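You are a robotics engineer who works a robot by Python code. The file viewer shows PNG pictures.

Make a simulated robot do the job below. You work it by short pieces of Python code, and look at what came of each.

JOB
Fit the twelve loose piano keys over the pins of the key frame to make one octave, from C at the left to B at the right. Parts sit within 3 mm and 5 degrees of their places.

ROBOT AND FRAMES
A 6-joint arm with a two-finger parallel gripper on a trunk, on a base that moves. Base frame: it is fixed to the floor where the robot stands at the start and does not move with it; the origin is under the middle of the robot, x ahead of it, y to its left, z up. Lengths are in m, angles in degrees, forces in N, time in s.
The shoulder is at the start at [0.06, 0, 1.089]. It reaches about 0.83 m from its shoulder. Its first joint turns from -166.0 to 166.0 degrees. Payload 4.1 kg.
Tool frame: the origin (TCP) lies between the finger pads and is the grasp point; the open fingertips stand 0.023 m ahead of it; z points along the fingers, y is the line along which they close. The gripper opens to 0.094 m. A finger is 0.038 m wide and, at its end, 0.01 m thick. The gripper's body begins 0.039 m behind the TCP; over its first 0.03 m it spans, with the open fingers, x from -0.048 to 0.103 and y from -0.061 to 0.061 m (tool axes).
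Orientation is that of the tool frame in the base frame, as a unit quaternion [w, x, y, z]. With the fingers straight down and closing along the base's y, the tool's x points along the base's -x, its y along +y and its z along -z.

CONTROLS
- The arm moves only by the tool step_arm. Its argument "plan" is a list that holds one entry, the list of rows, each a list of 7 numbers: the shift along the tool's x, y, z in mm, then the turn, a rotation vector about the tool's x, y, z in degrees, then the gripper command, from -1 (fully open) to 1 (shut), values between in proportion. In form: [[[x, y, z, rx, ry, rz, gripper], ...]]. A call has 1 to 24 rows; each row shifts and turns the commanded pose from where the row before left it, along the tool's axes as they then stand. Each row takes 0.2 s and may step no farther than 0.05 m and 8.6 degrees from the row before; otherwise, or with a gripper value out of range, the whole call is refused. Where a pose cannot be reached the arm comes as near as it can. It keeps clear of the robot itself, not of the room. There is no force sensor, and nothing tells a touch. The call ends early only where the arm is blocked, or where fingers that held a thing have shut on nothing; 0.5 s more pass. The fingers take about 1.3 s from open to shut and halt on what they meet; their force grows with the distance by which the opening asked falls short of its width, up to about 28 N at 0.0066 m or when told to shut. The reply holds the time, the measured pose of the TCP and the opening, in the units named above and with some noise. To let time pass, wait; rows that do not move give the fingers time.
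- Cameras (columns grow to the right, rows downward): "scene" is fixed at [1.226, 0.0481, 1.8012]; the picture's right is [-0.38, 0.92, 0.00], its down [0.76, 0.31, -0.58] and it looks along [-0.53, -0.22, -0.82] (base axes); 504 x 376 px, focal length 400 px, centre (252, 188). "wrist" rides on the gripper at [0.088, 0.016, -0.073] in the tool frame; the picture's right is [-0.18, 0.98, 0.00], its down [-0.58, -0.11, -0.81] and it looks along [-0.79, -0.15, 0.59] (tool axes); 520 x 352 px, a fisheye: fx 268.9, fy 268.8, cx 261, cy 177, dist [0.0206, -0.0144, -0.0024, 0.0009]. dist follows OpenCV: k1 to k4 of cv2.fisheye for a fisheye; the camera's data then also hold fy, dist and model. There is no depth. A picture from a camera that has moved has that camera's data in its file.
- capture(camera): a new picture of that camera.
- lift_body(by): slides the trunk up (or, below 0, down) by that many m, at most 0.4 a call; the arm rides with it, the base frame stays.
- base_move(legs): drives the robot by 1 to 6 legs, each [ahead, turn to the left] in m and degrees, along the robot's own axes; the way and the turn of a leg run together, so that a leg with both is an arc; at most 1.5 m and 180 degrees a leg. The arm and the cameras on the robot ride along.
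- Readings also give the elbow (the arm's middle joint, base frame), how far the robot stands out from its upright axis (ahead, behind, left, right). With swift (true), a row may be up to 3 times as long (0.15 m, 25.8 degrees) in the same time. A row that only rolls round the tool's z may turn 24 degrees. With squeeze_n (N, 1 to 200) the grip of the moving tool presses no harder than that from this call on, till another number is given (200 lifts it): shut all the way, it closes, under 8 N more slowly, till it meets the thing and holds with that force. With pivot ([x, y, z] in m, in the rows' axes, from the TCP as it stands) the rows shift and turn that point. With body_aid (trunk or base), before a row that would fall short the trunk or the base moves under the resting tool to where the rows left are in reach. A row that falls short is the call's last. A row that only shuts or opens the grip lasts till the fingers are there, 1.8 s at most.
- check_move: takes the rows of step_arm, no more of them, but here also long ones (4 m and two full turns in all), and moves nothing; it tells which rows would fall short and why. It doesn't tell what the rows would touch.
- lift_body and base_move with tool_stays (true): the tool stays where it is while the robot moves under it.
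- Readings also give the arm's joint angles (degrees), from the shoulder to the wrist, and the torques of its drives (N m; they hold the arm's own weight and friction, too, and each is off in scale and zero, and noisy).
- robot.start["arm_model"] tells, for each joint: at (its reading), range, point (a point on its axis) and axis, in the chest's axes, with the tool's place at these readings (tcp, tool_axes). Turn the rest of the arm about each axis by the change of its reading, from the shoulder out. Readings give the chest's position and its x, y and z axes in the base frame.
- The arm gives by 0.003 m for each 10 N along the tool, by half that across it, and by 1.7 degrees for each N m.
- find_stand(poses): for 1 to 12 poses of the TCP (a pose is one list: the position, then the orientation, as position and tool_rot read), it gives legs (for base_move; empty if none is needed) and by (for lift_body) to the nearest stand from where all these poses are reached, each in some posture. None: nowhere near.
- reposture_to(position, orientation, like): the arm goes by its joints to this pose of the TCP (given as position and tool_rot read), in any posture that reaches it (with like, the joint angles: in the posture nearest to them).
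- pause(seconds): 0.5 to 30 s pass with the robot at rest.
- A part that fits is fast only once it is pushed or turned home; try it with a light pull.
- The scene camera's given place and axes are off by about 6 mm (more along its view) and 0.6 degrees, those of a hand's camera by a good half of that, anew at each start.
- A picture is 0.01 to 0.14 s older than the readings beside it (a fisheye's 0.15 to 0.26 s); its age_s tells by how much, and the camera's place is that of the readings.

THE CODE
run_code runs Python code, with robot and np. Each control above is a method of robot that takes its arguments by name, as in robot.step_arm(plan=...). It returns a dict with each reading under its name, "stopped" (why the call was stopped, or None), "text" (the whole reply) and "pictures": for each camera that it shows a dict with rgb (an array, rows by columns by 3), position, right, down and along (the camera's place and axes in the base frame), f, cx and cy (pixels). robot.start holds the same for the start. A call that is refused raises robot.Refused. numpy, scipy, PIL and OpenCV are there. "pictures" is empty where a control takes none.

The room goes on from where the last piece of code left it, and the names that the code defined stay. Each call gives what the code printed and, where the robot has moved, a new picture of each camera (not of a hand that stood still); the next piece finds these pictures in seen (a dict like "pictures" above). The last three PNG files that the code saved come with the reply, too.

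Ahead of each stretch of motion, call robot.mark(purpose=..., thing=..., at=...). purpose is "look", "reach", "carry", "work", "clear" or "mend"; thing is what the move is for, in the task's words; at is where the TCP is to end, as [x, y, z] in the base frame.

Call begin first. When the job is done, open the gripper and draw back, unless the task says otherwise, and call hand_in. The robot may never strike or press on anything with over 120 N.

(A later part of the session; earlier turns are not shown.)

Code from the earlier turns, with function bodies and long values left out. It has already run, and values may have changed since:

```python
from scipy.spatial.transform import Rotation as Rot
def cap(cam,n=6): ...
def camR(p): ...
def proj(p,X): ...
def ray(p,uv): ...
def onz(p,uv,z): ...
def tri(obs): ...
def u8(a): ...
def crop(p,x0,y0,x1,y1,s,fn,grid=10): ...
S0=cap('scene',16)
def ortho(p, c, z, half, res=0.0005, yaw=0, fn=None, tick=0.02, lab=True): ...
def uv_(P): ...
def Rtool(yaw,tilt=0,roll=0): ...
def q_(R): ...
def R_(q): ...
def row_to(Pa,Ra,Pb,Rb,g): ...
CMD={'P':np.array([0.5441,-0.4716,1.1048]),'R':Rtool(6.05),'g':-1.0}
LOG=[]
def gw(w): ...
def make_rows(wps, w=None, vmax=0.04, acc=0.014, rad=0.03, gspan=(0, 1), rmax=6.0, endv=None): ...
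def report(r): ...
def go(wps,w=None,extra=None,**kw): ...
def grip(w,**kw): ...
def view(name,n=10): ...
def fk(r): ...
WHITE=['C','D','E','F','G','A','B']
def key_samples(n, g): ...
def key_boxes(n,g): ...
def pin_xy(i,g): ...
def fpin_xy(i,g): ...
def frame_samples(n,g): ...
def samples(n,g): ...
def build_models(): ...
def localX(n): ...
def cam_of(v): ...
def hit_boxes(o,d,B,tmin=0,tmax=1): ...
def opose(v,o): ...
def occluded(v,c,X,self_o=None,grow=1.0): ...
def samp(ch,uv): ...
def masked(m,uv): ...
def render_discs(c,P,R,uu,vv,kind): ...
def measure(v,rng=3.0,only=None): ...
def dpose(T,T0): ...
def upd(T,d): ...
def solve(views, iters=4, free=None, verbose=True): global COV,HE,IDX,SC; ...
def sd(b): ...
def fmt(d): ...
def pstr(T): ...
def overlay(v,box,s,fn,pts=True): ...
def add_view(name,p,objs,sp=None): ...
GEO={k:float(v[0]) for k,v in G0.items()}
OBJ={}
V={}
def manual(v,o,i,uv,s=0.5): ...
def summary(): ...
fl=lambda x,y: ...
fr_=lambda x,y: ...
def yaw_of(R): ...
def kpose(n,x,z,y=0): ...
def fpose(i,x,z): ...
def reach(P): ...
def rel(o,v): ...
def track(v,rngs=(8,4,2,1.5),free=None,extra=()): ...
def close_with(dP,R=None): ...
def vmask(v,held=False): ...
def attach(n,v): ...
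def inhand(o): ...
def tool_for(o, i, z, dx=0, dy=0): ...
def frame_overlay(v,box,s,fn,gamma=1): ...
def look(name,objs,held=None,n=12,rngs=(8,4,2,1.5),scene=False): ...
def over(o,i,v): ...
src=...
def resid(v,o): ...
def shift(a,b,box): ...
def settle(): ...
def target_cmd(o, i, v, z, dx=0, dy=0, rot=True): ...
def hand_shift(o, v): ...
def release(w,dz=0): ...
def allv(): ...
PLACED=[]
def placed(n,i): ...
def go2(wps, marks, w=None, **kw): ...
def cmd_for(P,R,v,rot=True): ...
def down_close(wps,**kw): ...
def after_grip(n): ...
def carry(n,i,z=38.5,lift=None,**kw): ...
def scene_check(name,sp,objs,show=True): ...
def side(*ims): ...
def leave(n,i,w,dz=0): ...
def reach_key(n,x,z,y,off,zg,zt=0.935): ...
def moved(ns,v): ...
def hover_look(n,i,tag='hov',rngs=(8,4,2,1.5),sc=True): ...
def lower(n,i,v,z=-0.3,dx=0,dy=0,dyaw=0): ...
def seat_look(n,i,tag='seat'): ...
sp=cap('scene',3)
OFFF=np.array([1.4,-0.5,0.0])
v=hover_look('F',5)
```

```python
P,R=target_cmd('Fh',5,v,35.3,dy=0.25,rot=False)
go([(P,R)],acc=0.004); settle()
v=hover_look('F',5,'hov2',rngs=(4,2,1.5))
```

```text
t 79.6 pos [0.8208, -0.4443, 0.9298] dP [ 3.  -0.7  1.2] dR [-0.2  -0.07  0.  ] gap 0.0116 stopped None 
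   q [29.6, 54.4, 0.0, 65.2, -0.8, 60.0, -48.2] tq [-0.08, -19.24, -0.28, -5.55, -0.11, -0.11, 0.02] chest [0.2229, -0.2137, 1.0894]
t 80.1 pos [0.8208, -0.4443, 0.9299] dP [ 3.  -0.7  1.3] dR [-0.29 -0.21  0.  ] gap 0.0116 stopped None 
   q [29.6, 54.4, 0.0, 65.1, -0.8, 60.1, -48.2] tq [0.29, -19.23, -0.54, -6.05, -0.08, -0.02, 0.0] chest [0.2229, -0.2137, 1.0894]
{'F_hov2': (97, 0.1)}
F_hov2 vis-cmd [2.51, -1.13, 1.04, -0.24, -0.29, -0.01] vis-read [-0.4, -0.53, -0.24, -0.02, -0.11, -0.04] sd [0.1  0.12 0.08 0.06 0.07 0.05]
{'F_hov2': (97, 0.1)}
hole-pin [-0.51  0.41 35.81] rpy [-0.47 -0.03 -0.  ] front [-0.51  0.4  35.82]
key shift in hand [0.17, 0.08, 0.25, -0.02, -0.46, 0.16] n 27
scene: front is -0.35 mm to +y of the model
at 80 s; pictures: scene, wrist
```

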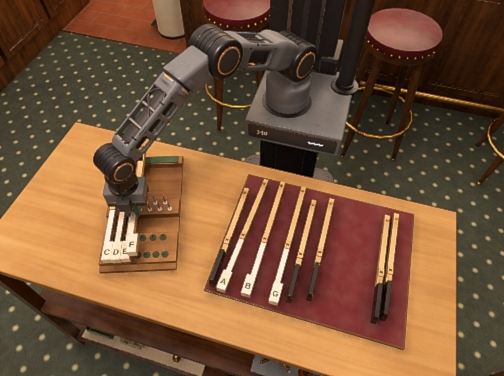

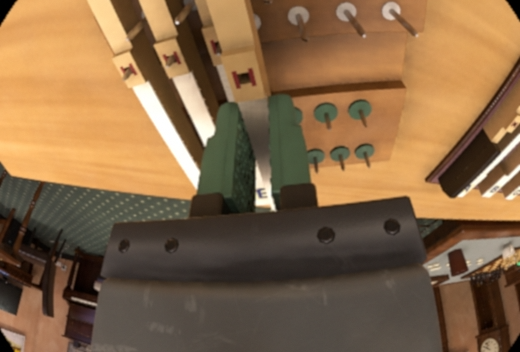

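```python
lower('F',5,v,z=5.6,dx=-0.1,dy=0.4); v=seat_look('F',5)
for o in PLACED: print(o,end=' '); over(o,OBJ[o]['slot'],v)
```

```text
t 81.9 pos [0.8197, -0.4443, 0.9003] dP [ 1.5 -0.9  1.9] dR [-0.37 -0.35  0.  ] gap 0.0116 stopped None 
   q [29.5, 57.2, 0.0, 65.3, -1.0, 57.0, -48.1] tq [-0.49, -17.08, -0.28, -5.16, 0.12, 0.34, 0.1] chest [0.2229, -0.2138, 1.0895]
t 82.4 pos [0.8197, -0.4442, 0.9003] dP [ 1.5 -0.8  1.9] dR [-0.37 -0.35  0.12] gap 0.0116 stopped None 
   q [29.5, 57.2, 0.0, 65.3, -1.0, 57.0, -48.1] tq [-0.4, -17.29, -0.54, -4.51, 0.35, 0.4, 0.09] chest [0.2229, -0.2138, 1.0894]
{'F_seat': (99, 0.09)}
F_seat vis-cmd [2.3, -1.23, 2.08, -0.34, -0.3, 0.09] vis-read [0.45, -0.4, 0.21, 0.04, -0.02, -0.03] sd [0.06 0.09 0.06 0.05 0.06 0.04]
{'F_seat': (99, 0.07)}
hole-pin [-0.36  0.33  6.67] rpy [-0.62 -0.03  0.06] front [-0.37  0.47  6.67]
key shift in hand [0.19, 0.06, 0.02, 0.1, 0.05, 0.15] n 27
scene: front is -0.21 mm to +y of the model
Cp hole-pin [-0.07 -0.02  0.39] rpy [ 0.19 -0.02  0.09] front [-0.08  0.19  0.46]
Dp hole-pin [-0.13  0.15  0.36] rpy [ 0.15 -0.1  -0.11] front [-0.13 -0.1   0.59]
Ep hole-pin [-0.16 -0.07  0.5 ] rpy [-0.04  0.09  0.18] front [-0.15  0.36  0.29]
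at 82 s; pictures: scene, wrist, a.png
```

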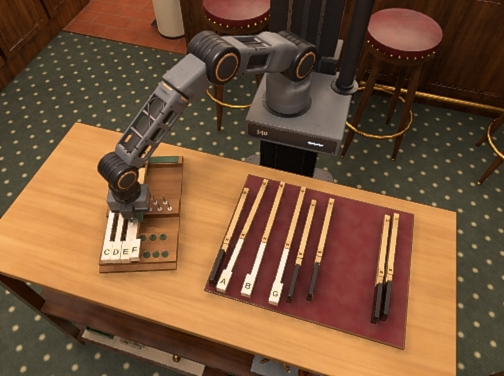

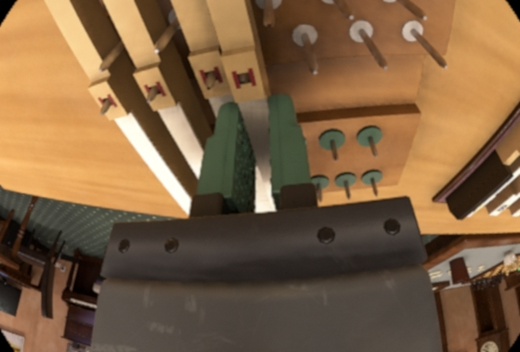

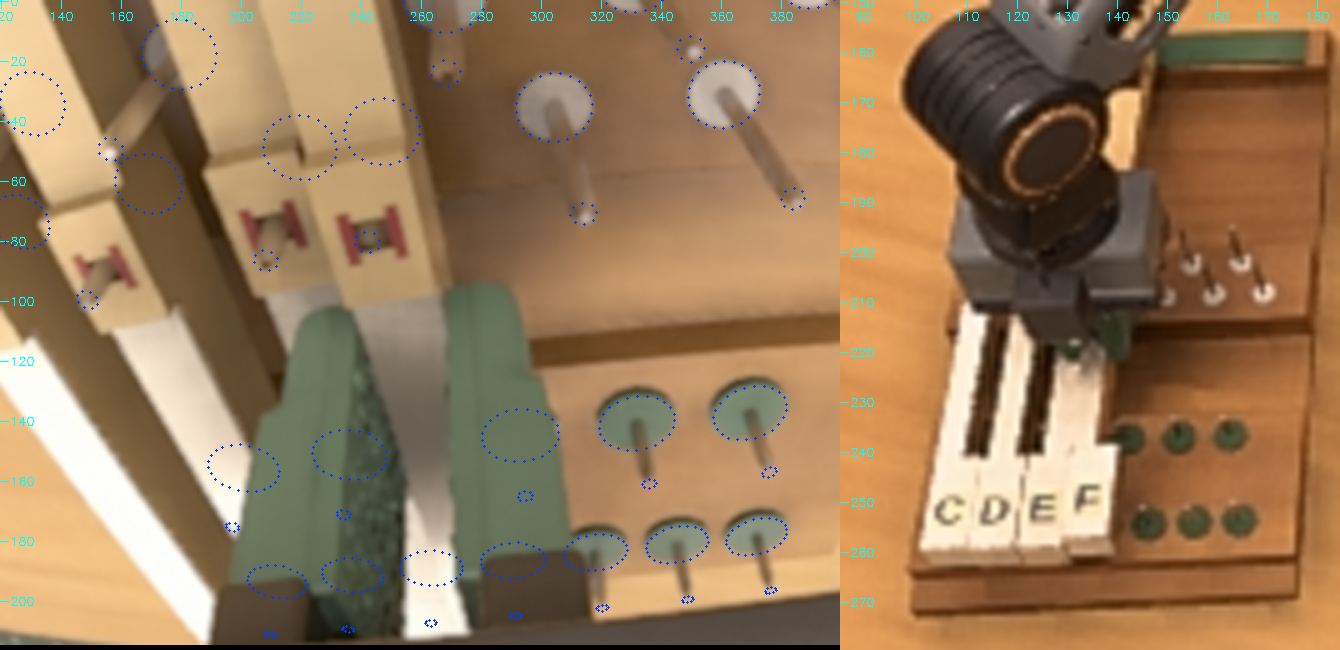

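```python
robot.mark(purpose='clear',thing='piano key F',at=(CMD['P']+[0,0,0.04]).round(4).tolist())
P=CMD['P']+OBJ['frame']['T'][1].apply([0.2,-0.45,0])/1000
r=robot.step_arm(plan=[[row_to(CMD['P'],CMD['R'],P,CMD['R'],1.0),[0,0,0,0,0,0,1.0],[0,0,0,0,0,0,gw(0.021)]]]); CMD.update(P=P,g=gw(0.021)); report(r); settle()
placed('F',5); OBJ['Fp']['prior']=(OBJ['Fp']['T'],[0.3,0.3,3],[0.5,1,0.3])
def placed_look(name,n):
    v=look(name,['frame']+[o for o in PLACED if o!=n+'p'],n+'p',rngs=(4,2,1.5)); v['aux']=True
    v['objs'].append(n+'p'); v['occ']=[]; track(v,(3,1.5),free={'o:'+n+'p'}); over(n+'p',OBJ[n+'p']['slot'],v)
    side(frame_overlay(v,(120,0,400,215),3,None,0.7),crop(cap('scene',3),85,150,185,280,5,None)).save('a.png'); return v
v=placed_look('F_rel','F')
```

```text
t 83.7 pos [0.8212, -0.4435, 0.9002] dP [2.6 0.2 1.8] dR [-0.09 -0.05  0.11] gap 0.0207 stopped None 
   q [29.6, 57.5, 0.0, 64.9, -0.6, 57.6, -48.4] tq [1.06, -16.74, -0.2, -5.22, -0.32, -0.06, 0.03] chest [0.2227, -0.2135, 1.0894]
t 84.2 pos [0.8212, -0.4436, 0.9001] dP [2.6 0.1 1.7] dR [-0.09 -0.05  0.11] gap 0.0207 stopped None 
   q [29.6, 57.5, 0.0, 64.8, -0.6, 57.6, -48.4] tq [1.25, -17.42, -0.37, -4.97, -0.28, -0.07, -0.01] chest [0.2227, -0.2135, 1.0894]
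{'F_rel': (107, 0.16)}
F_rel vis-cmd [1.72, -0.24, 1.53, -0.0, -0.09, 0.01] vis-read [-0.54, -0.34, 0.02, -0.01, -0.09, -0.14] sd [0.06 0.07 0.06 0.05 0.06 0.04]
{'F_rel': (138, 0.16)}
hole-pin [-0.    0.1  -0.34] rpy [0.08 0.58 0.08] front [-0.02  0.29 -1.71]
at 84 s; pictures: scene, wrist, a.png
```

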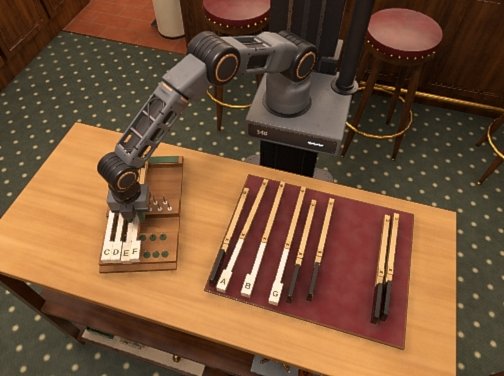

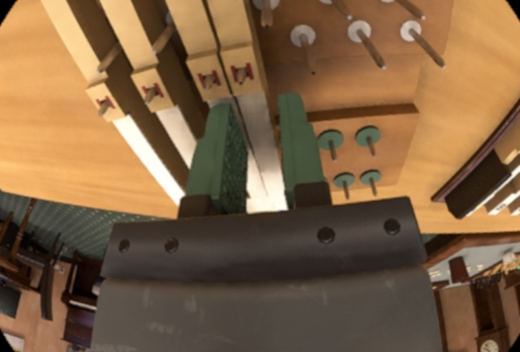

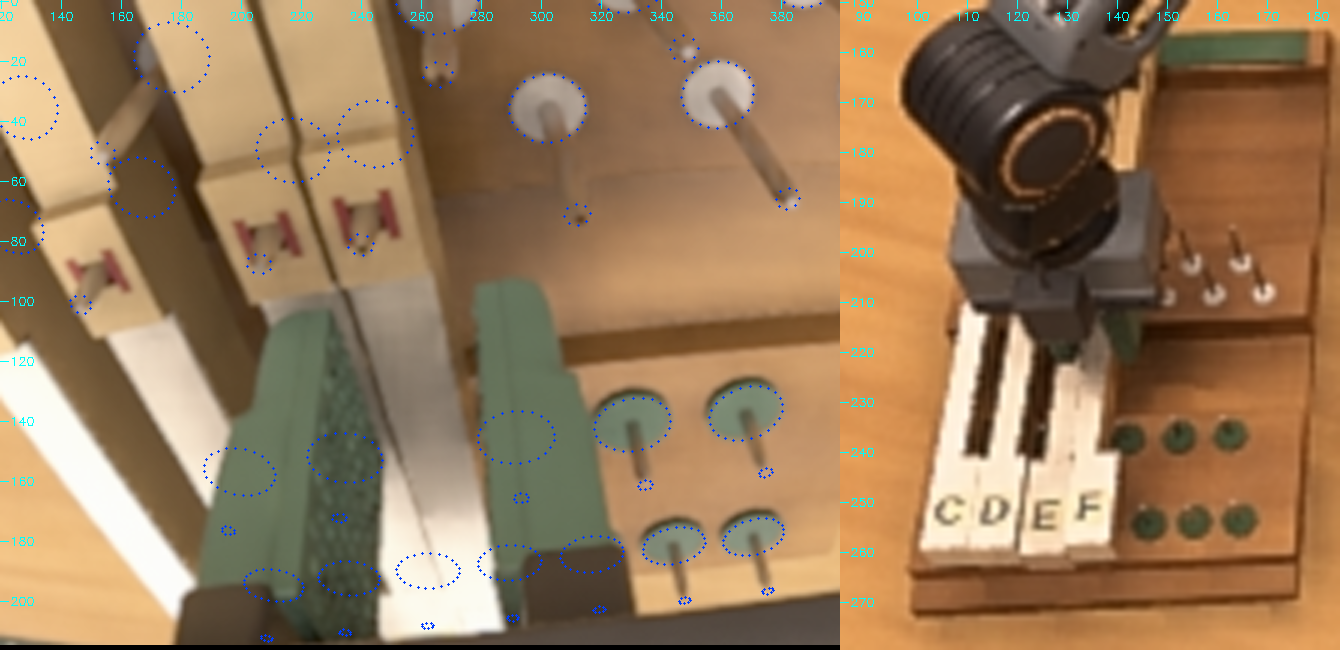

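```python
src=src.replace("                L.append((i,*q,-ty[1],ty[0],0.15 if sc[i]>0.9 else 0.3,0))\n                if sc[i]>0.9:","                if OBJ[o].get('placed'):\n                    if wr: L.append((i,*q,-ty[1],ty[0],0.6,0))\n                    continue\n                L.append((i,*q,-ty[1],ty[0],0.15 if sc[i]>0.9 else 0.3,0))\n                if sc[i]>0.9:")
src=src.replace("CH['g'] if sc[i]<1.8 else CH['nred']","CH['g'] if sc[i]<1.8 and not OBJ[o].get('placed') else CH['nred']")
exec(src); build_models()
for o in PLACED: OBJ[o]['skip']=('bot',)
def placed(n,i):
    Pf,Rf=OBJ['frame']['T']; T=(Pf+Rf.apply(np.r_[pin_xy(i,GEO),0.3]),Rf)
    OBJ[n+'p']=dict(n=n,T=T,prior=(T,[0.3,0.3,0.3],[0.5,0.3,0.3]),placed=True,skip=('bot',),slot=i); PLACED.append(n+'p')
def reset_placed():
    Pf,Rf=OBJ['frame']['T']
    for o in PLACED:
        T=(Pf+Rf.apply(np.r_[pin_xy(OBJ[o]['slot'],GEO),0.3]),Rf); OBJ[o]['T']=T; OBJ[o]['prior']=(T,[0.25,0.25,0.15],[0.4,0.1,0.2])
for nm in ('D_hov','E_hov','F_hov','F_hov2'):
    V[nm]['occ']=V[nm].get('occ',[])+[o for o in V[nm]['objs'] if o!='frame']; V[nm]['objs']=['frame']
reset_placed()
v=reach_key('G',20,38.5,0,(1.0,-0.2,-2.0),37.5)
def check_placed(name):
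    reset_placed()
    for o in PLACED: OBJ[o]['prior']=(OBJ[o]['T'],[0.3,0.3,0.6],[0.5,0.6,0.3])
    sp=cap('scene',3); scene_check(name,sp,PLACED); print('frame shift',shift(S0,sp,(95,262,190,278)),shift(S0,sp,(174,150,190,275)))
    for o in PLACED: OBJ[o]['prior']=(OBJ[o]['prior'][0],[0.25,0.25,0.15],[0.4,0.1,0.2])
    crop(sp,85,140,195,280,7,'a.png')
check_placed('sc4')
solve(allv(),2); print(rel('G',v)); moved(['G'],v)
```

```text
t 87.5 pos [0.7529, -0.0407, 0.8666] dP [-0.3 -0.6  0.6] dR [-0.12  0.11  0.2 ] gap 0.021 stopped None 
   q [-13.4, 47.0, 0.0, 92.4, -0.1, 40.7, 13.9] tq [0.33, -16.99, -0.44, -4.47, 0.03, -0.08, -0.01] chest [0.2228, -0.2136, 1.0894]
t 88.0 pos [0.753, -0.0408, 0.8667] dP [-0.2 -0.7  0.7] dR [-0.12  0.11  0.2 ] gap 0.021 stopped None 
   q [-13.4, 46.9, 0.0, 92.5, -0.1, 40.7, 13.9] tq [0.14, -16.93, -0.38, -4.57, 0.04, -0.02, 0.01] chest [0.2229, -0.2136, 1.0894]
{'G_above': (247, 0.08)}
G_above vis-cmd [0.23, -1.13, 0.5, -0.08, 0.1, 0.28] vis-read [-0.07, 0.37, 0.4, 0.04, 0.01, 0.09] sd [0.05 0.03 0.04 0.02 0.04 0.02]
key in hand(level axes): [-19.06   1.   -41.03] rpy [ 0.08 -0.11 -0.28]
Cp hole-pin [-0.11 -0.09  0.7 ] rpy [0.24 0.2  0.13] front [-0.12  0.22  0.26]
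Dp hole-pin [-0.01 -0.09  0.44] rpy [ 0.17  0.05 -0.08] front [-0.01 -0.29  0.33]
Ep hole-pin [-0.09 -0.53  1.1 ] rpy [ 1.04  0.19 -0.08] front [-0.09 -0.71  0.6 ]
Fp hole-pin [ 0.09 -0.08  0.15] rpy [0.1  0.1  0.14] front [ 0.08  0.24 -0.08]
frame shift [0.05, -0.18, 0.9] [0.02, 0.02, 0.99]
{'E_pre': (256, 0.08), 'E_grip': (269, 0.1), 'E_hov': (30, 0.1), 'F_above': (197, 0.12), 'F_grip': (197, 0.15), 'F_hov': (23, 0.09), 'F_hov2': (23, 0.13), 'G_above': (247, 0.08)}
key in hand(level axes): [-19.08   1.12 -41.01] rpy [ 0.08 -0.1  -0.3 ]
G moved [0.14, -0.16, -0.17, -0.41, -0.01, -0.02]
at 88 s; pictures: scene, wrist, a.png
```

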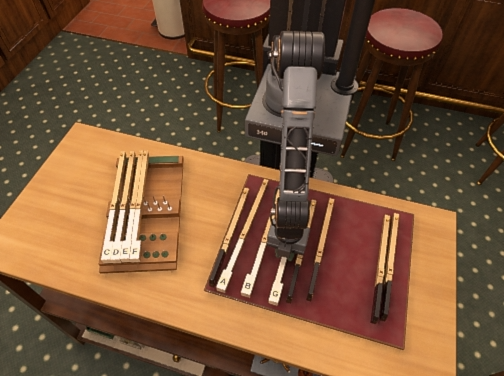

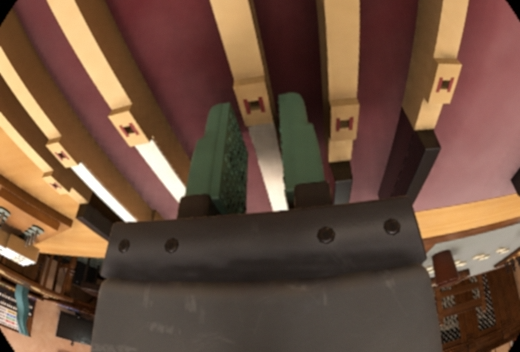

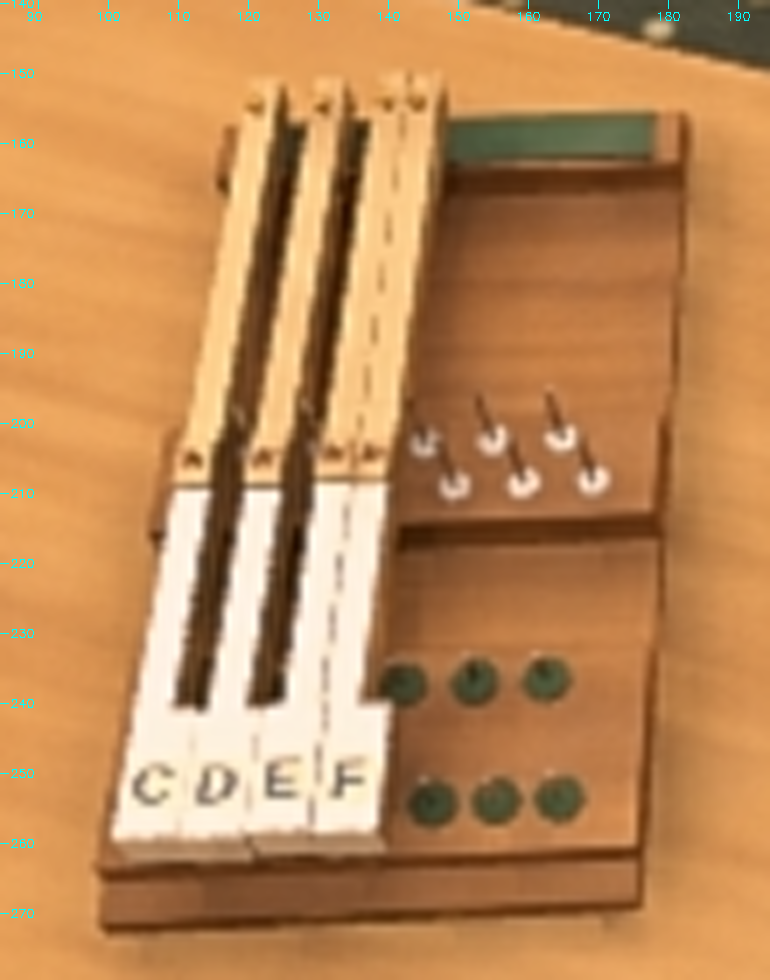

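```python
def carry(n,i,z=38.5,**kw):
    o=n+'h'; Ph,Rh=tool_for(o,i,z); Ph=Ph-OFFF/1000; Rh=Rot.from_rotvec(OFFR,degrees=True).inv()*Rh
    robot.mark(purpose='carry',thing=('piano key '+n) if n in WHITE else 'black piano key',at=tool_for(o,i,0)[0].round(4).tolist())
    zt=Ph[2]+0.018
    go([(np.r_[CMD['P'][:2],zt],CMD['R']),(np.r_[Ph[:2],zt],Rh),(Ph,Rh)],**dict(dict(rad=[0.04,0.02],vmax=0.049,acc=0.016,endv=0.012),**kw)); settle()
def centre_close(n,v,x,z):
    P,R=cmd_for(*kpose(n,x,z,-0.15),v,False); d=(P-CMD['P'])*1000; Rk=OBJ[n]['T'][1]; dl=Rk.inv().apply(d)
    if abs(dl[0])<1.5: dl[0]=0
    if np.abs(dl).max()<0.8: dl[:]=0
    print('adjust',dl.round(1)); close_with(Rk.apply(dl)); v=after_grip(n)
    assert LOG[-1]['r']['finger_gap']>0.008
    return v
OFFF=np.array([2.0,-0.8,0.0]); OFFR=[0.0,-0.25,0]
reset_placed()
v=centre_close('G',v,20,38)
carry('G',7)
v=hover_look('G',7); overlay(v,(0,0,520,230),3,'a.png')
```

```text
adjust [ 0.   0.8 -3. ]
t 88.8 pos [0.7553, -0.0403, 0.8641] dP [ 2.2 -1.   1.1] dR [-0.12  0.11  0.2 ] gap 0.0124 stopped None 
   q [-13.4, 47.4, 0.0, 92.1, -0.1, 40.6, 13.9] tq [0.28, -16.19, -0.34, -4.46, 0.02, -0.04, 0.0] chest [0.2229, -0.2136, 1.0894]
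t 89.3 pos [0.7553, -0.0403, 0.8641] dP [ 2.2 -1.   1.1] dR [-0.12  0.11  0.2 ] gap 0.0124 stopped None 
   q [-13.4, 47.4, 0.0, 92.1, -0.1, 40.6, 13.9] tq [0.05, -15.6, -0.38, -4.48, -0.01, 0.04, 0.04] chest [0.2228, -0.2136, 1.0894]
{'G_grip': (227, 0.08)}
vis-cmd [1.36, -1.36, 0.62, -0.07, 0.07, 0.27] sd [0.06 0.03 0.04 0.02 0.04 0.03]
before Gh [-20.15   0.7  -38.24] rpy [ 0.06 -0.08 -0.29]
{'G_grip': (255, 0.08)}
after  Gh [-20.07   0.19 -38.34] rpy [ 0.08 -0.05 -0.13] 28 [0.28 0.14 0.35 0.28 0.44 0.12]
t 92.5 pos [0.7966, -0.4274, 0.9294] dP [ 1.6 -2.2 -1. ] dR [ 0.2  -0.24 -0.07] gap 0.0124 stopped None 
   q [29.2, 49.2, 0.0, 75.0, 0.0, 56.0, -48.2] tq [-0.02, -18.14, -0.41, -5.78, -0.09, 0.05, 0.03] chest [0.223, -0.2137, 1.0894]
t 93.0 pos [0.7966, -0.4271, 0.9296] dP [ 1.6 -1.9 -0.8] dR [ 0.2  -0.24 -0.07] gap 0.0124 stopped None 
   q [29.2, 49.2, 0.0, 75.0, 0.0, 56.0, -48.1] tq [0.27, -18.12, -0.15, -5.53, -0.03, 0.01, 0.01] chest [0.2229, -0.2137, 1.0894]
{'G_hov': (174, 0.26)}
G_hov vis-cmd [1.76, -2.15, -0.79, 0.24, -0.32, -0.13] vis-read [0.19, -0.18, -0.32, 0.09, -0.1, -0.04] sd [0.1  0.08 0.09 0.05 0.06 0.04]
{'G_hov': (174, 0.12)}
hole-pin [-0.66 -0.86 37.84] rpy [ 0.09 -0.11 -0.14] front [-0.66 -1.2  38.11]
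key shift in hand [0.14, 0.01, -0.13, -0.04, 0.05, 0.08] n 25
scene: front is -0.15 mm to +y of the model
at 93 s; pictures: scene, wrist, a.png
```

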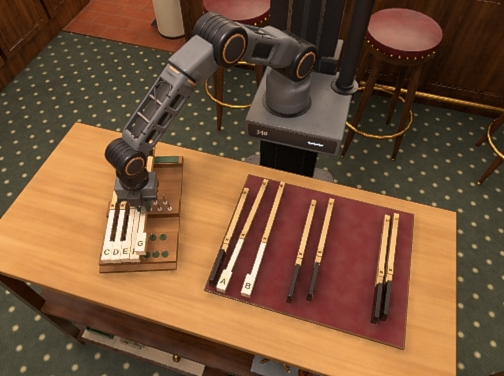

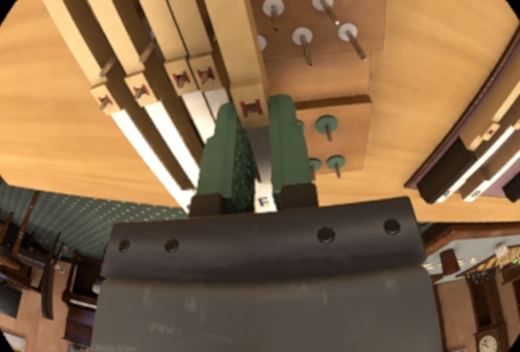

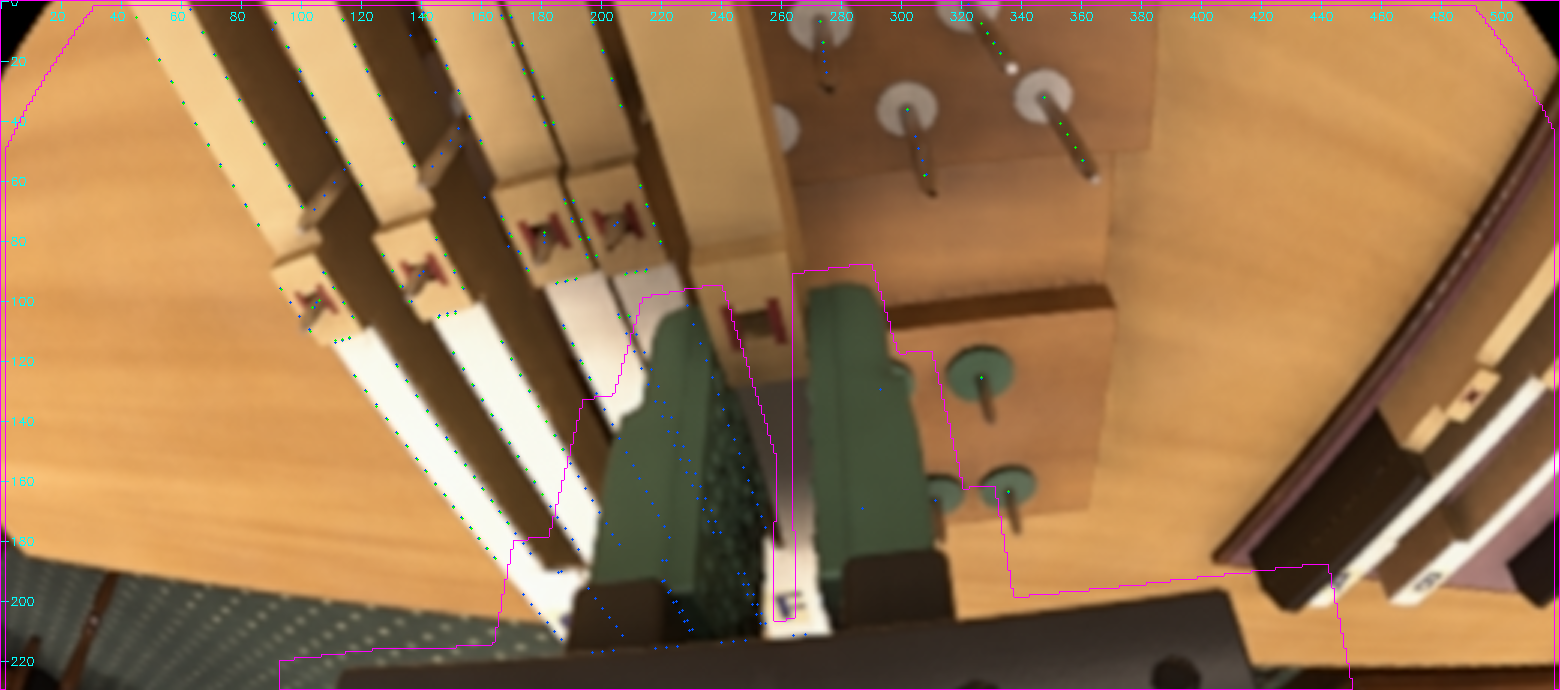

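```python
v['aux']=True
lower('G',7,v,z=25,dx=0,dy=0.3); v=hover_look('G',7,'in1'); v['aux']=True
def ok_to_seat(v,z,lo=-0.7,hi=0.9):
    f=v['d'][1]+135*np.radians(v['a'][2]+0.5*np.degrees(v['hs'][5]))
    return abs(v['d'][2]-z)<1.8 and np.abs(v['d'][:2]).max()<0.8 and abs(v['hs'][2])<1 and lo<f<hi
if ok_to_seat(v,25):
    lower('G',7,v,dx=0,dy=0.15); v=seat_look('G',7)
```

```text
t 94.5 pos [0.7969, -0.425, 0.9174] dP [ 1.8 -1.2 -0.2] dR [-0.23  0.13  0.15] gap 0.0124 stopped None 
   q [28.7, 50.2, 0.0, 75.2, -0.7, 54.8, -47.5] tq [-0.62, -17.38, -0.42, -4.67, 0.74, 0.28, 0.04] chest [0.223, -0.2139, 1.0894]
t 95.0 pos [0.7968, -0.425, 0.9174] dP [ 1.7 -1.2 -0.2] dR [-0.43 -0.03  0.15] gap 0.0124 stopped None 
   q [28.8, 50.1, 0.0, 75.4, -0.6, 54.5, -47.6] tq [-0.91, -17.48, -0.61, -4.83, 0.6, 0.33, 0.06] chest [0.2229, -0.2139, 1.0894]
{'G_in1': (177, 0.1)}
G_in1 vis-cmd [2.2, -1.05, 0.8, -0.36, -0.15, 0.11] vis-read [-0.02, 0.24, 0.31, -0.02, -0.1, -0.05] sd [0.09 0.06 0.08 0.05 0.06 0.04]
{'G_in1': (177, 0.1)}
hole-pin [ 0.57  0.6  26.56] rpy [-0.26  0.25  0.12] front [ 0.56  0.89 25.96]
key shift in hand [0.15, -0.01, -0.1, -0.02, 0.04, 0.05] n 28
scene: front is -0.25 mm to +y of the model
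at 95 s; pictures: scene, wrist
```

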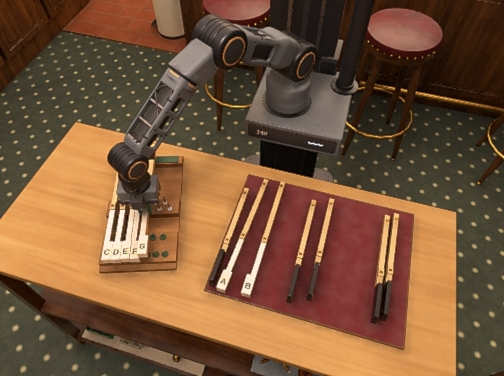

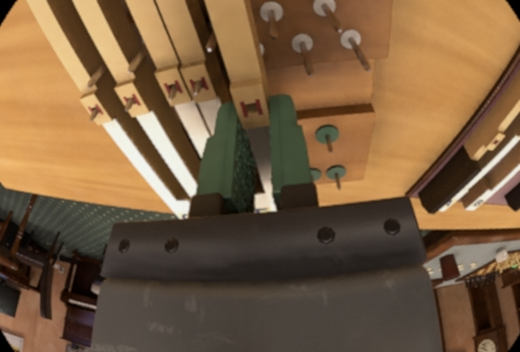

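```python
P1,R=target_cmd('Gh',7,v,23,dx=0.1,dy=-0.4,rot=False); P,R=target_cmd('Gh',7,v,0.6,dx=0.1,dy=-0.4,rot=False)
go([(P1,R),(P,R)],acc=0.003,vmax=0.005,rad=0.001); settle(); v=seat_look('G',7)
```

```text
t 96.5 pos [0.7965, -0.4243, 0.8924] dP [1.4 0.6 0.8] dR [-0.3  -0.12  0.04] gap 0.0124 stopped None 
   q [28.8, 52.8, 0.0, 75.3, -0.5, 51.9, -47.6] tq [-0.9, -17.85, -0.39, -5.16, 0.2, 0.23, 0.07] chest [0.223, -0.2139, 1.0894]
t 97.0 pos [0.7965, -0.4243, 0.8924] dP [1.4 0.6 0.8] dR [-0.3  -0.12  0.04] gap 0.0124 stopped None 
   q [28.8, 52.8, 0.0, 75.3, -0.5, 51.9, -47.6] tq [-0.47, -17.66, -0.08, -5.03, 0.31, 0.3, 0.03] chest [0.223, -0.2139, 1.0894]
{'G_seat': (167, 0.1)}
G_seat vis-cmd [2.23, -0.18, 0.74, -0.24, -0.17, -0.01] vis-read [0.15, -0.63, 0.16, 0.02, -0.07, -0.01] sd [0.07 0.04 0.07 0.04 0.05 0.04]
{'G_seat': (167, 0.08)}
hole-pin [0.59 0.53 0.52] rpy [-0.2   0.17  0.02] front [0.59 0.57 0.11]
key shift in hand [-0.0, -0.02, -0.11, -0.03, 0.05, 0.01] n 26
scene: front is -0.39 mm to +y of the model
at 97 s; pictures: scene, wrist, a.png
```

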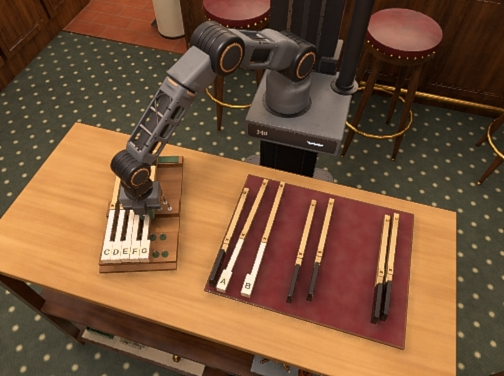

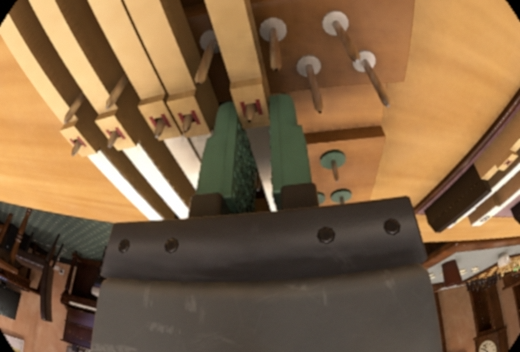

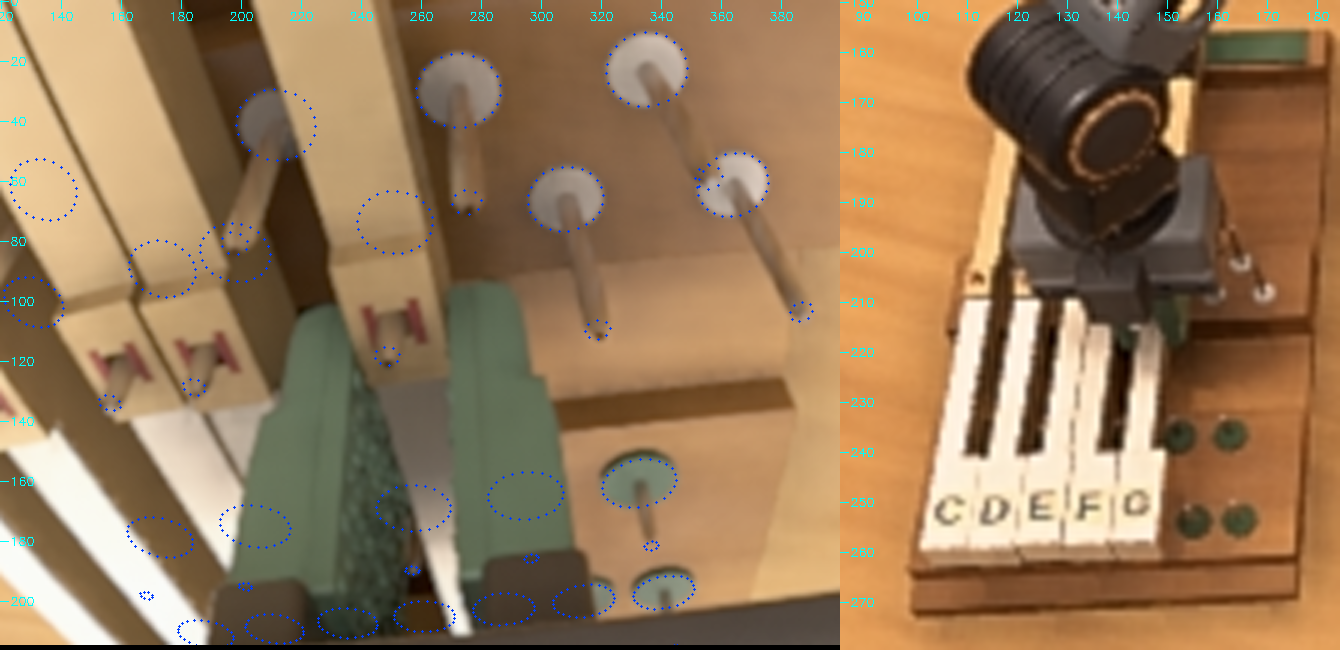

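```python
leave('G',7,0.0178)
v=reach_key('A',20,39,0,(1.0,-0.6,-0.8),38)
check_placed('sc5'); solve(allv(),2,verbose=False); print(rel('A',v))
assert abs(dpose(v['T'],v['cmd'])[2])<3 and LOG[-1]['r']['joint torques'][1]<-14.5
reset_placed()
v=centre_close('A',v,20,38)
OFFF=np.array([2.0,-1.0,0.0]); OFFR=[0.05,-0.25,0]
carry('A',9)
v=hover_look('A',9); v['aux']=True; overlay(v,(0,0,520,230),3,'b.png')
```

```text
t 98.0 pos [0.7957, -0.4247, 0.8919] dP [0.6 0.2 0.3] dR [-0.3  -0.12  0.15] gap 0.0181 stopped None 
   q [28.8, 52.7, 0.0, 75.6, -0.5, 51.7, -47.6] tq [0.15, -17.63, -0.09, -5.65, -0.05, -0.01, 0.02] chest [0.2228, -0.2136, 1.0894]
t 100.5 pos [0.7725, -0.162, 0.8634] dP [ 0.8 -0.5 -1.8] dR [-0.11 -0.12  0.21] gap 0.0181 stopped None 
   q [0.7, 46.2, 0.0, 94.7, -0.2, 39.0, 2.8] tq [0.42, -16.65, -0.5, -4.33, 0.09, -0.08, 0.03] chest [0.2229, -0.2136, 1.0894]
t 101.0 pos [0.7725, -0.1621, 0.8639] dP [ 0.8 -0.6 -1.3] dR [-0.11 -0.23  0.21] gap 0.0181 stopped None 
   q [0.7, 46.1, 0.0, 94.7, -0.2, 39.0, 2.7] tq [0.29, -16.56, -0.41, -4.48, -0.03, -0.02, -0.02] chest [0.2229, -0.2136, 1.0894]
{'A_above': (124, 0.13)}
A_above vis-cmd [0.6, -0.01, -1.58, -0.13, -0.26, 0.21] vis-read [0.02, 0.45, -0.13, 0.01, 0.0, 0.01] sd [0.07 0.03 0.07 0.05 0.07 0.03]
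key in hand(level axes): [-19.79  -0.44 -38.13] rpy [ 0.14  0.25 -0.21]
Cp hole-pin [-0.1 -0.1  0.7] rpy [0.24 0.2  0.13] front [-0.12  0.2   0.25]
Dp hole-pin [-0.01 -0.07  0.43] rpy [ 0.14  0.04 -0.07] front [-0.01 -0.23  0.32]
Ep hole-pin [-0.1  -0.46  1.04] rpy [ 0.96  0.21 -0.06] front [-0.1  -0.61  0.5 ]
Fp hole-pin [ 0.11 -0.34  0.37] rpy [ 0.42  0.03 -0.03] front [ 0.12 -0.41  0.35]
Gp hole-pin [-0.04  0.2   0.22] rpy [-0.17  0.3  -0.06] front [-0.04  0.07 -0.49]
frame shift [0.07, -0.19, 0.89] [0.09, -0.01, 0.99]
key in hand(level axes): [-19.82  -0.38 -38.13] rpy [ 0.15  0.24 -0.21]
adjust [0. 0. 0.]
t 101.8 pos [0.7725, -0.1621, 0.8639] dP [ 0.8 -0.6 -1.3] dR [-0.11 -0.23  0.21] gap 0.0122 stopped None 
   q [0.7, 46.2, 0.0, 94.7, -0.2, 39.0, 2.7] tq [0.05, -16.03, -0.38, -4.51, 0.09, 0.0, 0.01] chest [0.2228, -0.2136, 1.0894]
t 102.3 pos [0.7726, -0.162, 0.8639] dP [ 0.9 -0.5 -1.3] dR [-0.11 -0.23  0.21] gap 0.0122 stopped None 
   q [0.7, 46.2, 0.0, 94.7, -0.2, 39.0, 2.7] tq [0.13, -16.3, -0.35, -4.29, -0.02, -0.09, -0.02] chest [0.2229, -0.2136, 1.0894]
{'A_grip': (102, 0.12)}
vis-cmd [0.6, -0.05, -1.46, -0.14, -0.25, 0.21] sd [0.11 0.05 0.08 0.06 0.07 0.05]
before Ah [-19.81  -0.36 -38.24] rpy [ 0.15  0.24 -0.21]
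{'A_grip': (129, 0.1)}
after  Ah [-19.71   0.26 -38.39] rpy [ 0.14  0.27 -0.05] 27 [0.28 0.14 0.35 0.28 0.44 0.12]
t 104.7 pos [0.7848, -0.4021, 0.931] dP [ 2.  -1.7  0.4] dR [-0.06  0.02  0.23] gap 0.0122 stopped None 
   q [27.2, 45.3, 0.0, 82.0, -0.1, 52.7, -46.4] tq [-0.12, -17.97, -0.39, -5.04, -0.15, -0.04, 0.02] chest [0.223, -0.2137, 1.0894]
t 105.2 pos [0.7848, -0.4019, 0.9313] dP [ 2.  -1.5  0.7] dR [-0.06  0.02  0.23] gap 0.0122 stopped None 
   q [27.2, 45.3, 0.0, 82.0, -0.1, 52.7, -46.4] tq [0.3, -17.54, -0.23, -5.43, -0.05, -0.03, -0.04] chest [0.2229, -0.2137, 1.0894]
{'A_hov': (247, 0.29)}
A_hov vis-cmd [1.47, -1.79, 0.37, 0.19, -0.14, 0.4] vis-read [-0.12, -0.3, -0.18, 0.16, -0.15, 0.15] sd [0.13 0.07 0.13 0.06 0.05 0.05]
{'A_hov': (247, 0.13)}
hole-pin [-0.99 -0.26 39.1 ] rpy [0.02 0.17 0.27] front [-0.99  0.37 38.69]
key shift in hand [0.11, -0.0, -0.13, -0.0, 0.16, -0.0] n 25
scene: front is -0.37 mm to +y of the model
at 105 s; pictures: scene, wrist, a.png, b.png
```

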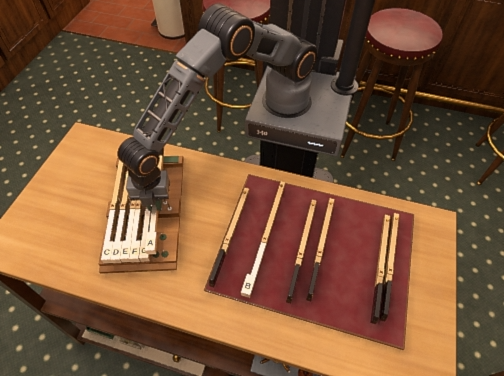

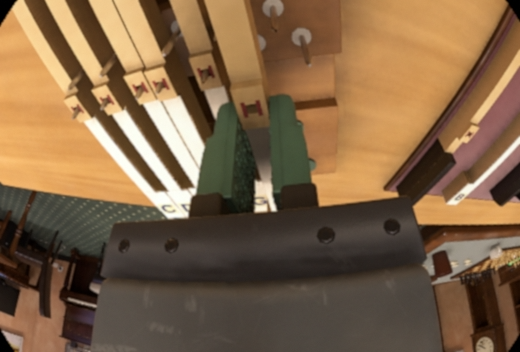

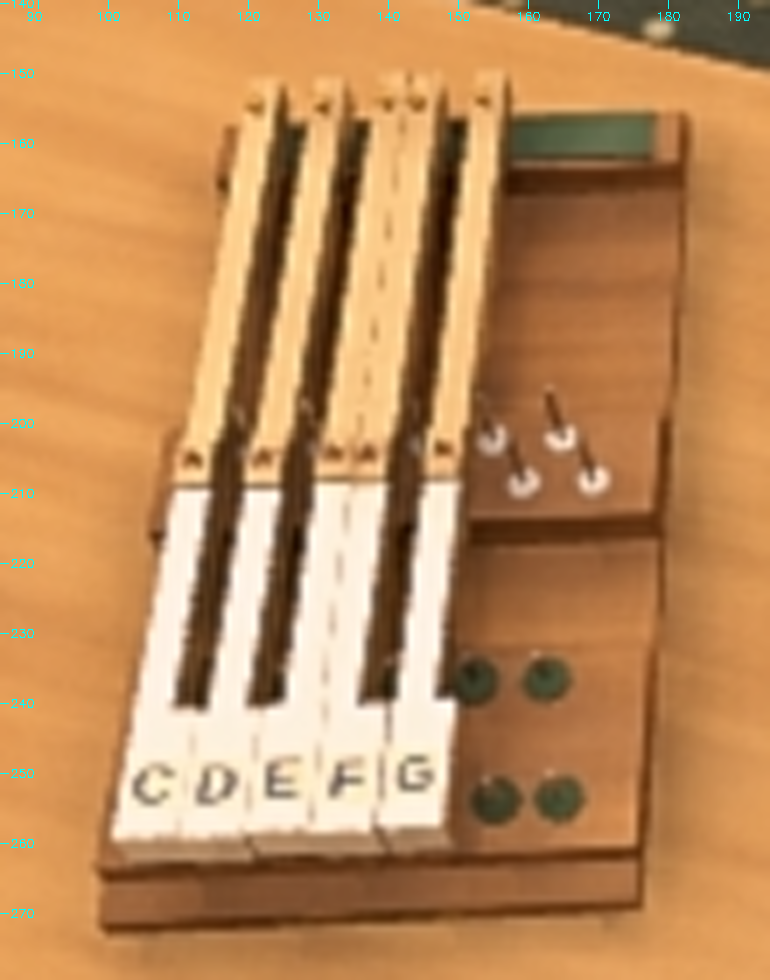

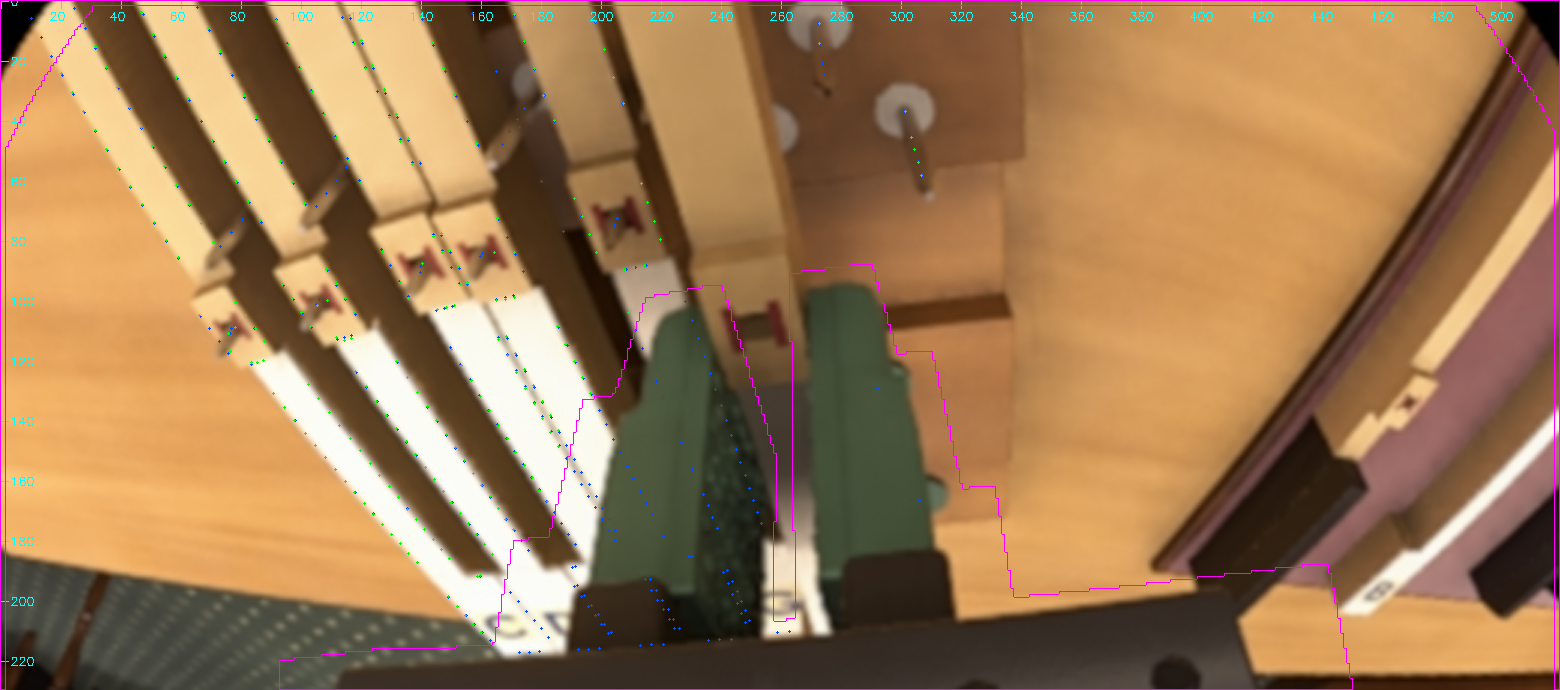

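```python
v['objs']+=['b1','B']; track(v,(1.5,),free={'v:A_hov'}|{'o:'+k for k in PLACED}); v['d'],v['a']=over('Ah',9,v)
lower('A',9,v,z=0.2,dx=0.35*v['d'][0],dy=0.35*v['d'][1]); v=seat_look('A',9)
```

```text
{'A_hov': (299, 0.11)}
hole-pin [-0.86 -0.24 38.85] rpy [-0.07  0.22  0.22] front [-0.86  0.28 38.33]
t 107.2 pos [0.7852, -0.4012, 0.8914] dP [ 1.9 -1.2 -0.6] dR [-0.06  0.02  0.23] gap 0.0122 stopped None 
   q [27.1, 49.6, 0.0, 81.7, -0.1, 48.6, -46.2] tq [-0.06, -17.39, -0.3, -5.2, -0.18, 0.03, 0.03] chest [0.2229, -0.2137, 1.0894]
t 107.7 pos [0.7852, -0.4012, 0.8913] dP [ 1.9 -1.2 -0.7] dR [-0.06  0.02  0.23] gap 0.0122 stopped None 
   q [27.1, 49.6, 0.0, 81.7, -0.1, 48.6, -46.2] tq [0.31, -17.7, -0.21, -5.14, -0.02, 0.0, -0.02] chest [0.2229, -0.2137, 1.0894]
{'A_seat': (213, 0.14)}
A_seat vis-cmd [2.66, -1.03, -0.17, -0.13, -0.05, 0.15] vis-read [0.3, -0.12, -0.07, -0.09, -0.09, -0.13] sd [0.1  0.04 0.1  0.05 0.05 0.05]
{'A_seat': (213, 0.13)}
hole-pin [ 0.91 -0.31 -0.08] rpy [0.01 0.23 0.18] front [ 0.91  0.11 -0.61]
key shift in hand [0.09, -0.0, -0.12, -0.03, -0.06, 0.04] n 27
scene: front is 0.16 mm to +y of the model
at 108 s; pictures: scene, wrist, a.png
```

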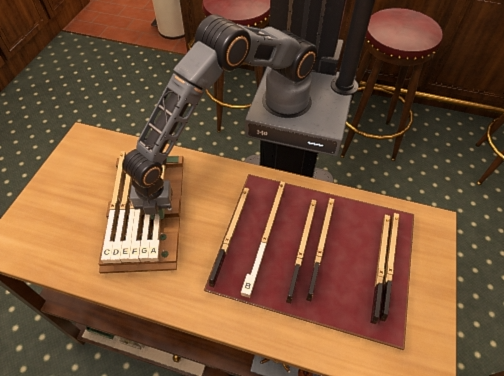

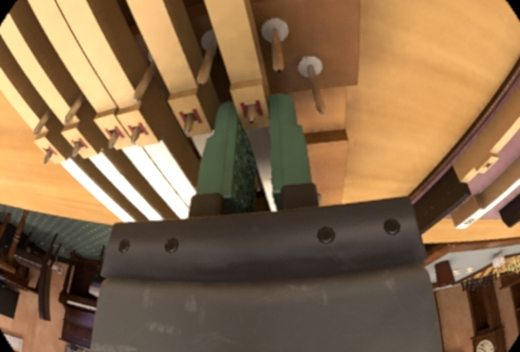

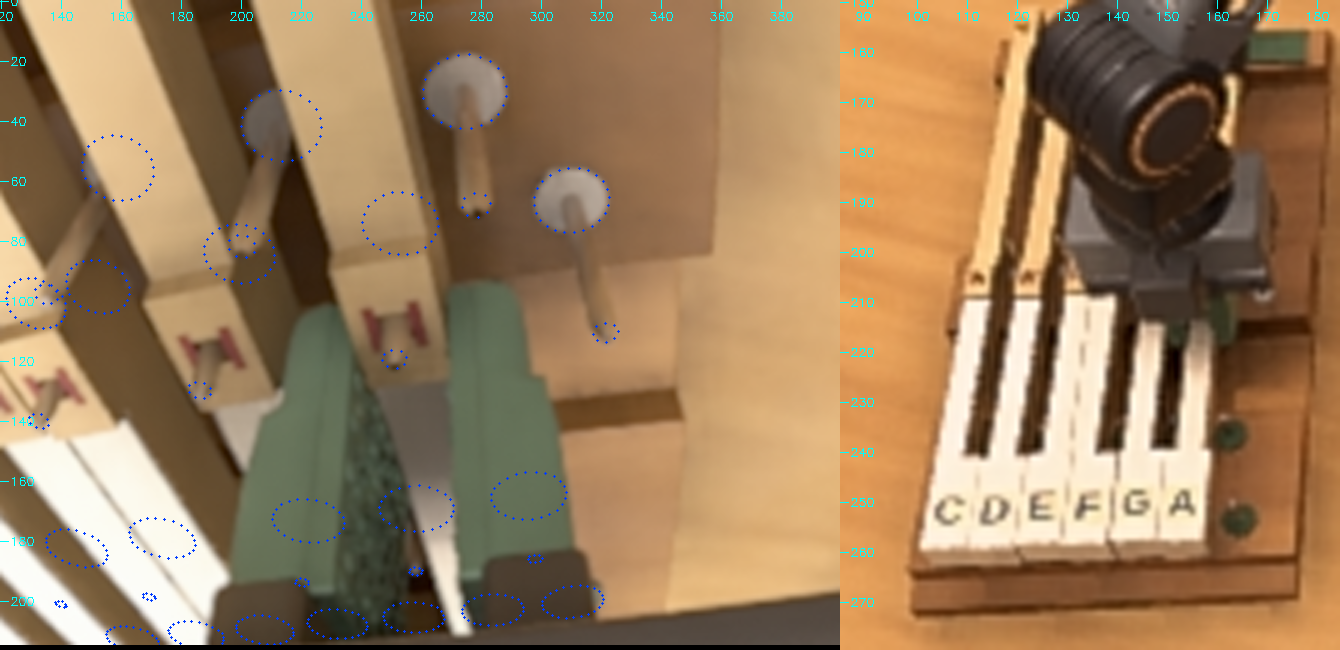

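```python
def toframe(v,uv,z):
    c=cam_of(v); P,R=OBJ['frame']['T']; return R.inv().apply(onz(c,uv,P[2]+z)-P).round(1)
vv=V['A_hov']; print(toframe(vv,[(341,52.5),(300,57),(340,10)],-1.5),toframe(vv,[(336.5,105),(300,109.5),(336,171),(320,173)],-11),toframe(V['A_seat'],[(357,83.5),(359,10)],-1.5),toframe(V['C_in3'],[(300,22),(380,17.5),(183,48)],-1.5))
def edge_geo():
    global src
    src=src.replace("ebw=(0,0.5),ebs=(0,0.5))","ebw=(0,0.5),ebs=(0,0.5),blr=(11,1),rx1=(18,3),rx0=(-38,3),ry=(100,3),rz=(-1.5,1),fx0=(65,3),fx1=(155,3),fz=(-11,1))")
    src=src.replace("    return key_samples(n,g)+[(np.array([0,0,g['hb']]),Z,Z,'hole')]","    return key_samples(n,g)+[(np.array([0,0,g['hb']]),Z,Z,'hole')]+[(np.array([-g['blr'],y,g['hb']]),np.array([0,1.,0]),np.array([-1.,0,0]),'brear') for y in (-3.5,-1.2,1.2,3.5)]")
    src=src.replace("(0,s,0),'green')\n    return S","""(0,s,0),'green')
    for x,z,s in ((g['rx1'],g['rz'],1),(g['rx0'],g['rz'],-1),(g['fx0'],g['fz'],-1),(g['fx1'],g['fz'],1)): seg((x,-g['ry']+3,z),(x,g['ry']-3,z),40,(s,0,0),'rail')
    for s in (1,-1):
        seg((g['rx0']+4,s*g['ry'],g['rz']),(g['rx1']-4,s*g['ry'],g['rz']),8,(0,s,0),'rail'); seg((g['fx0']+4,s*g['ry'],g['fz']),(g['fx1']-4,s*g['ry'],g['fz']),10,(0,s,0),'rail')
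    return S""")
    src=src.replace("gen=wr and k in('lum','lumn') and (OBJ[o].get('held') or OBJ[o].get('placed'))","gen=wr and (k=='rail' or k in('lum','lumn') and (OBJ[o].get('held') or OBJ[o].get('placed')))")
    src=src.replace("if not wr and k in('lumn',","if k=='rail' and sc[i]<0.9: continue\n                if k=='brear' and (sc[i]<1.3 or abs(((proj(c,X[i]-[0,0,5])[0]-uv[i])*nr[i]).sum())<2.5): continue\n                if not wr and k in('rail','brear','lumn',")
    src=src.replace("{'lum':('lum',-1,12),","{'brear':('lum',-1,3),'lum':('lum',-1,12),")
    src=src.replace("**2 for pr in prs))*4*100; thr=6","**2 for pr in prs))*4*100; thr=6\n                    if k=='rail' and (samp(CH['blue'],q).max()>150 or samp(CH['green'],q).max()>25): continue")
edge_geo()
```

```text
[[ 14.3  99.6  -1.5]
 [ 14.7  73.4  -1.5]
 [-14.5  99.6  -1.5]] [[ 65.4  98.5 -11. ]
 [ 66.   69.8 -11. ]
 [150.9 100.5 -11. ]
 [151.4  84.  -11. ]] [[ 13.7  99.2  -1.5]
 [-26.4  99.2  -1.5]] [[-35.5 -50.8  -1.5]
 [-35.1 -18.3  -1.5]
 [-34.3 -99.3  -1.5]]
at 108 s; pictures: none, as the robot has not moved
```

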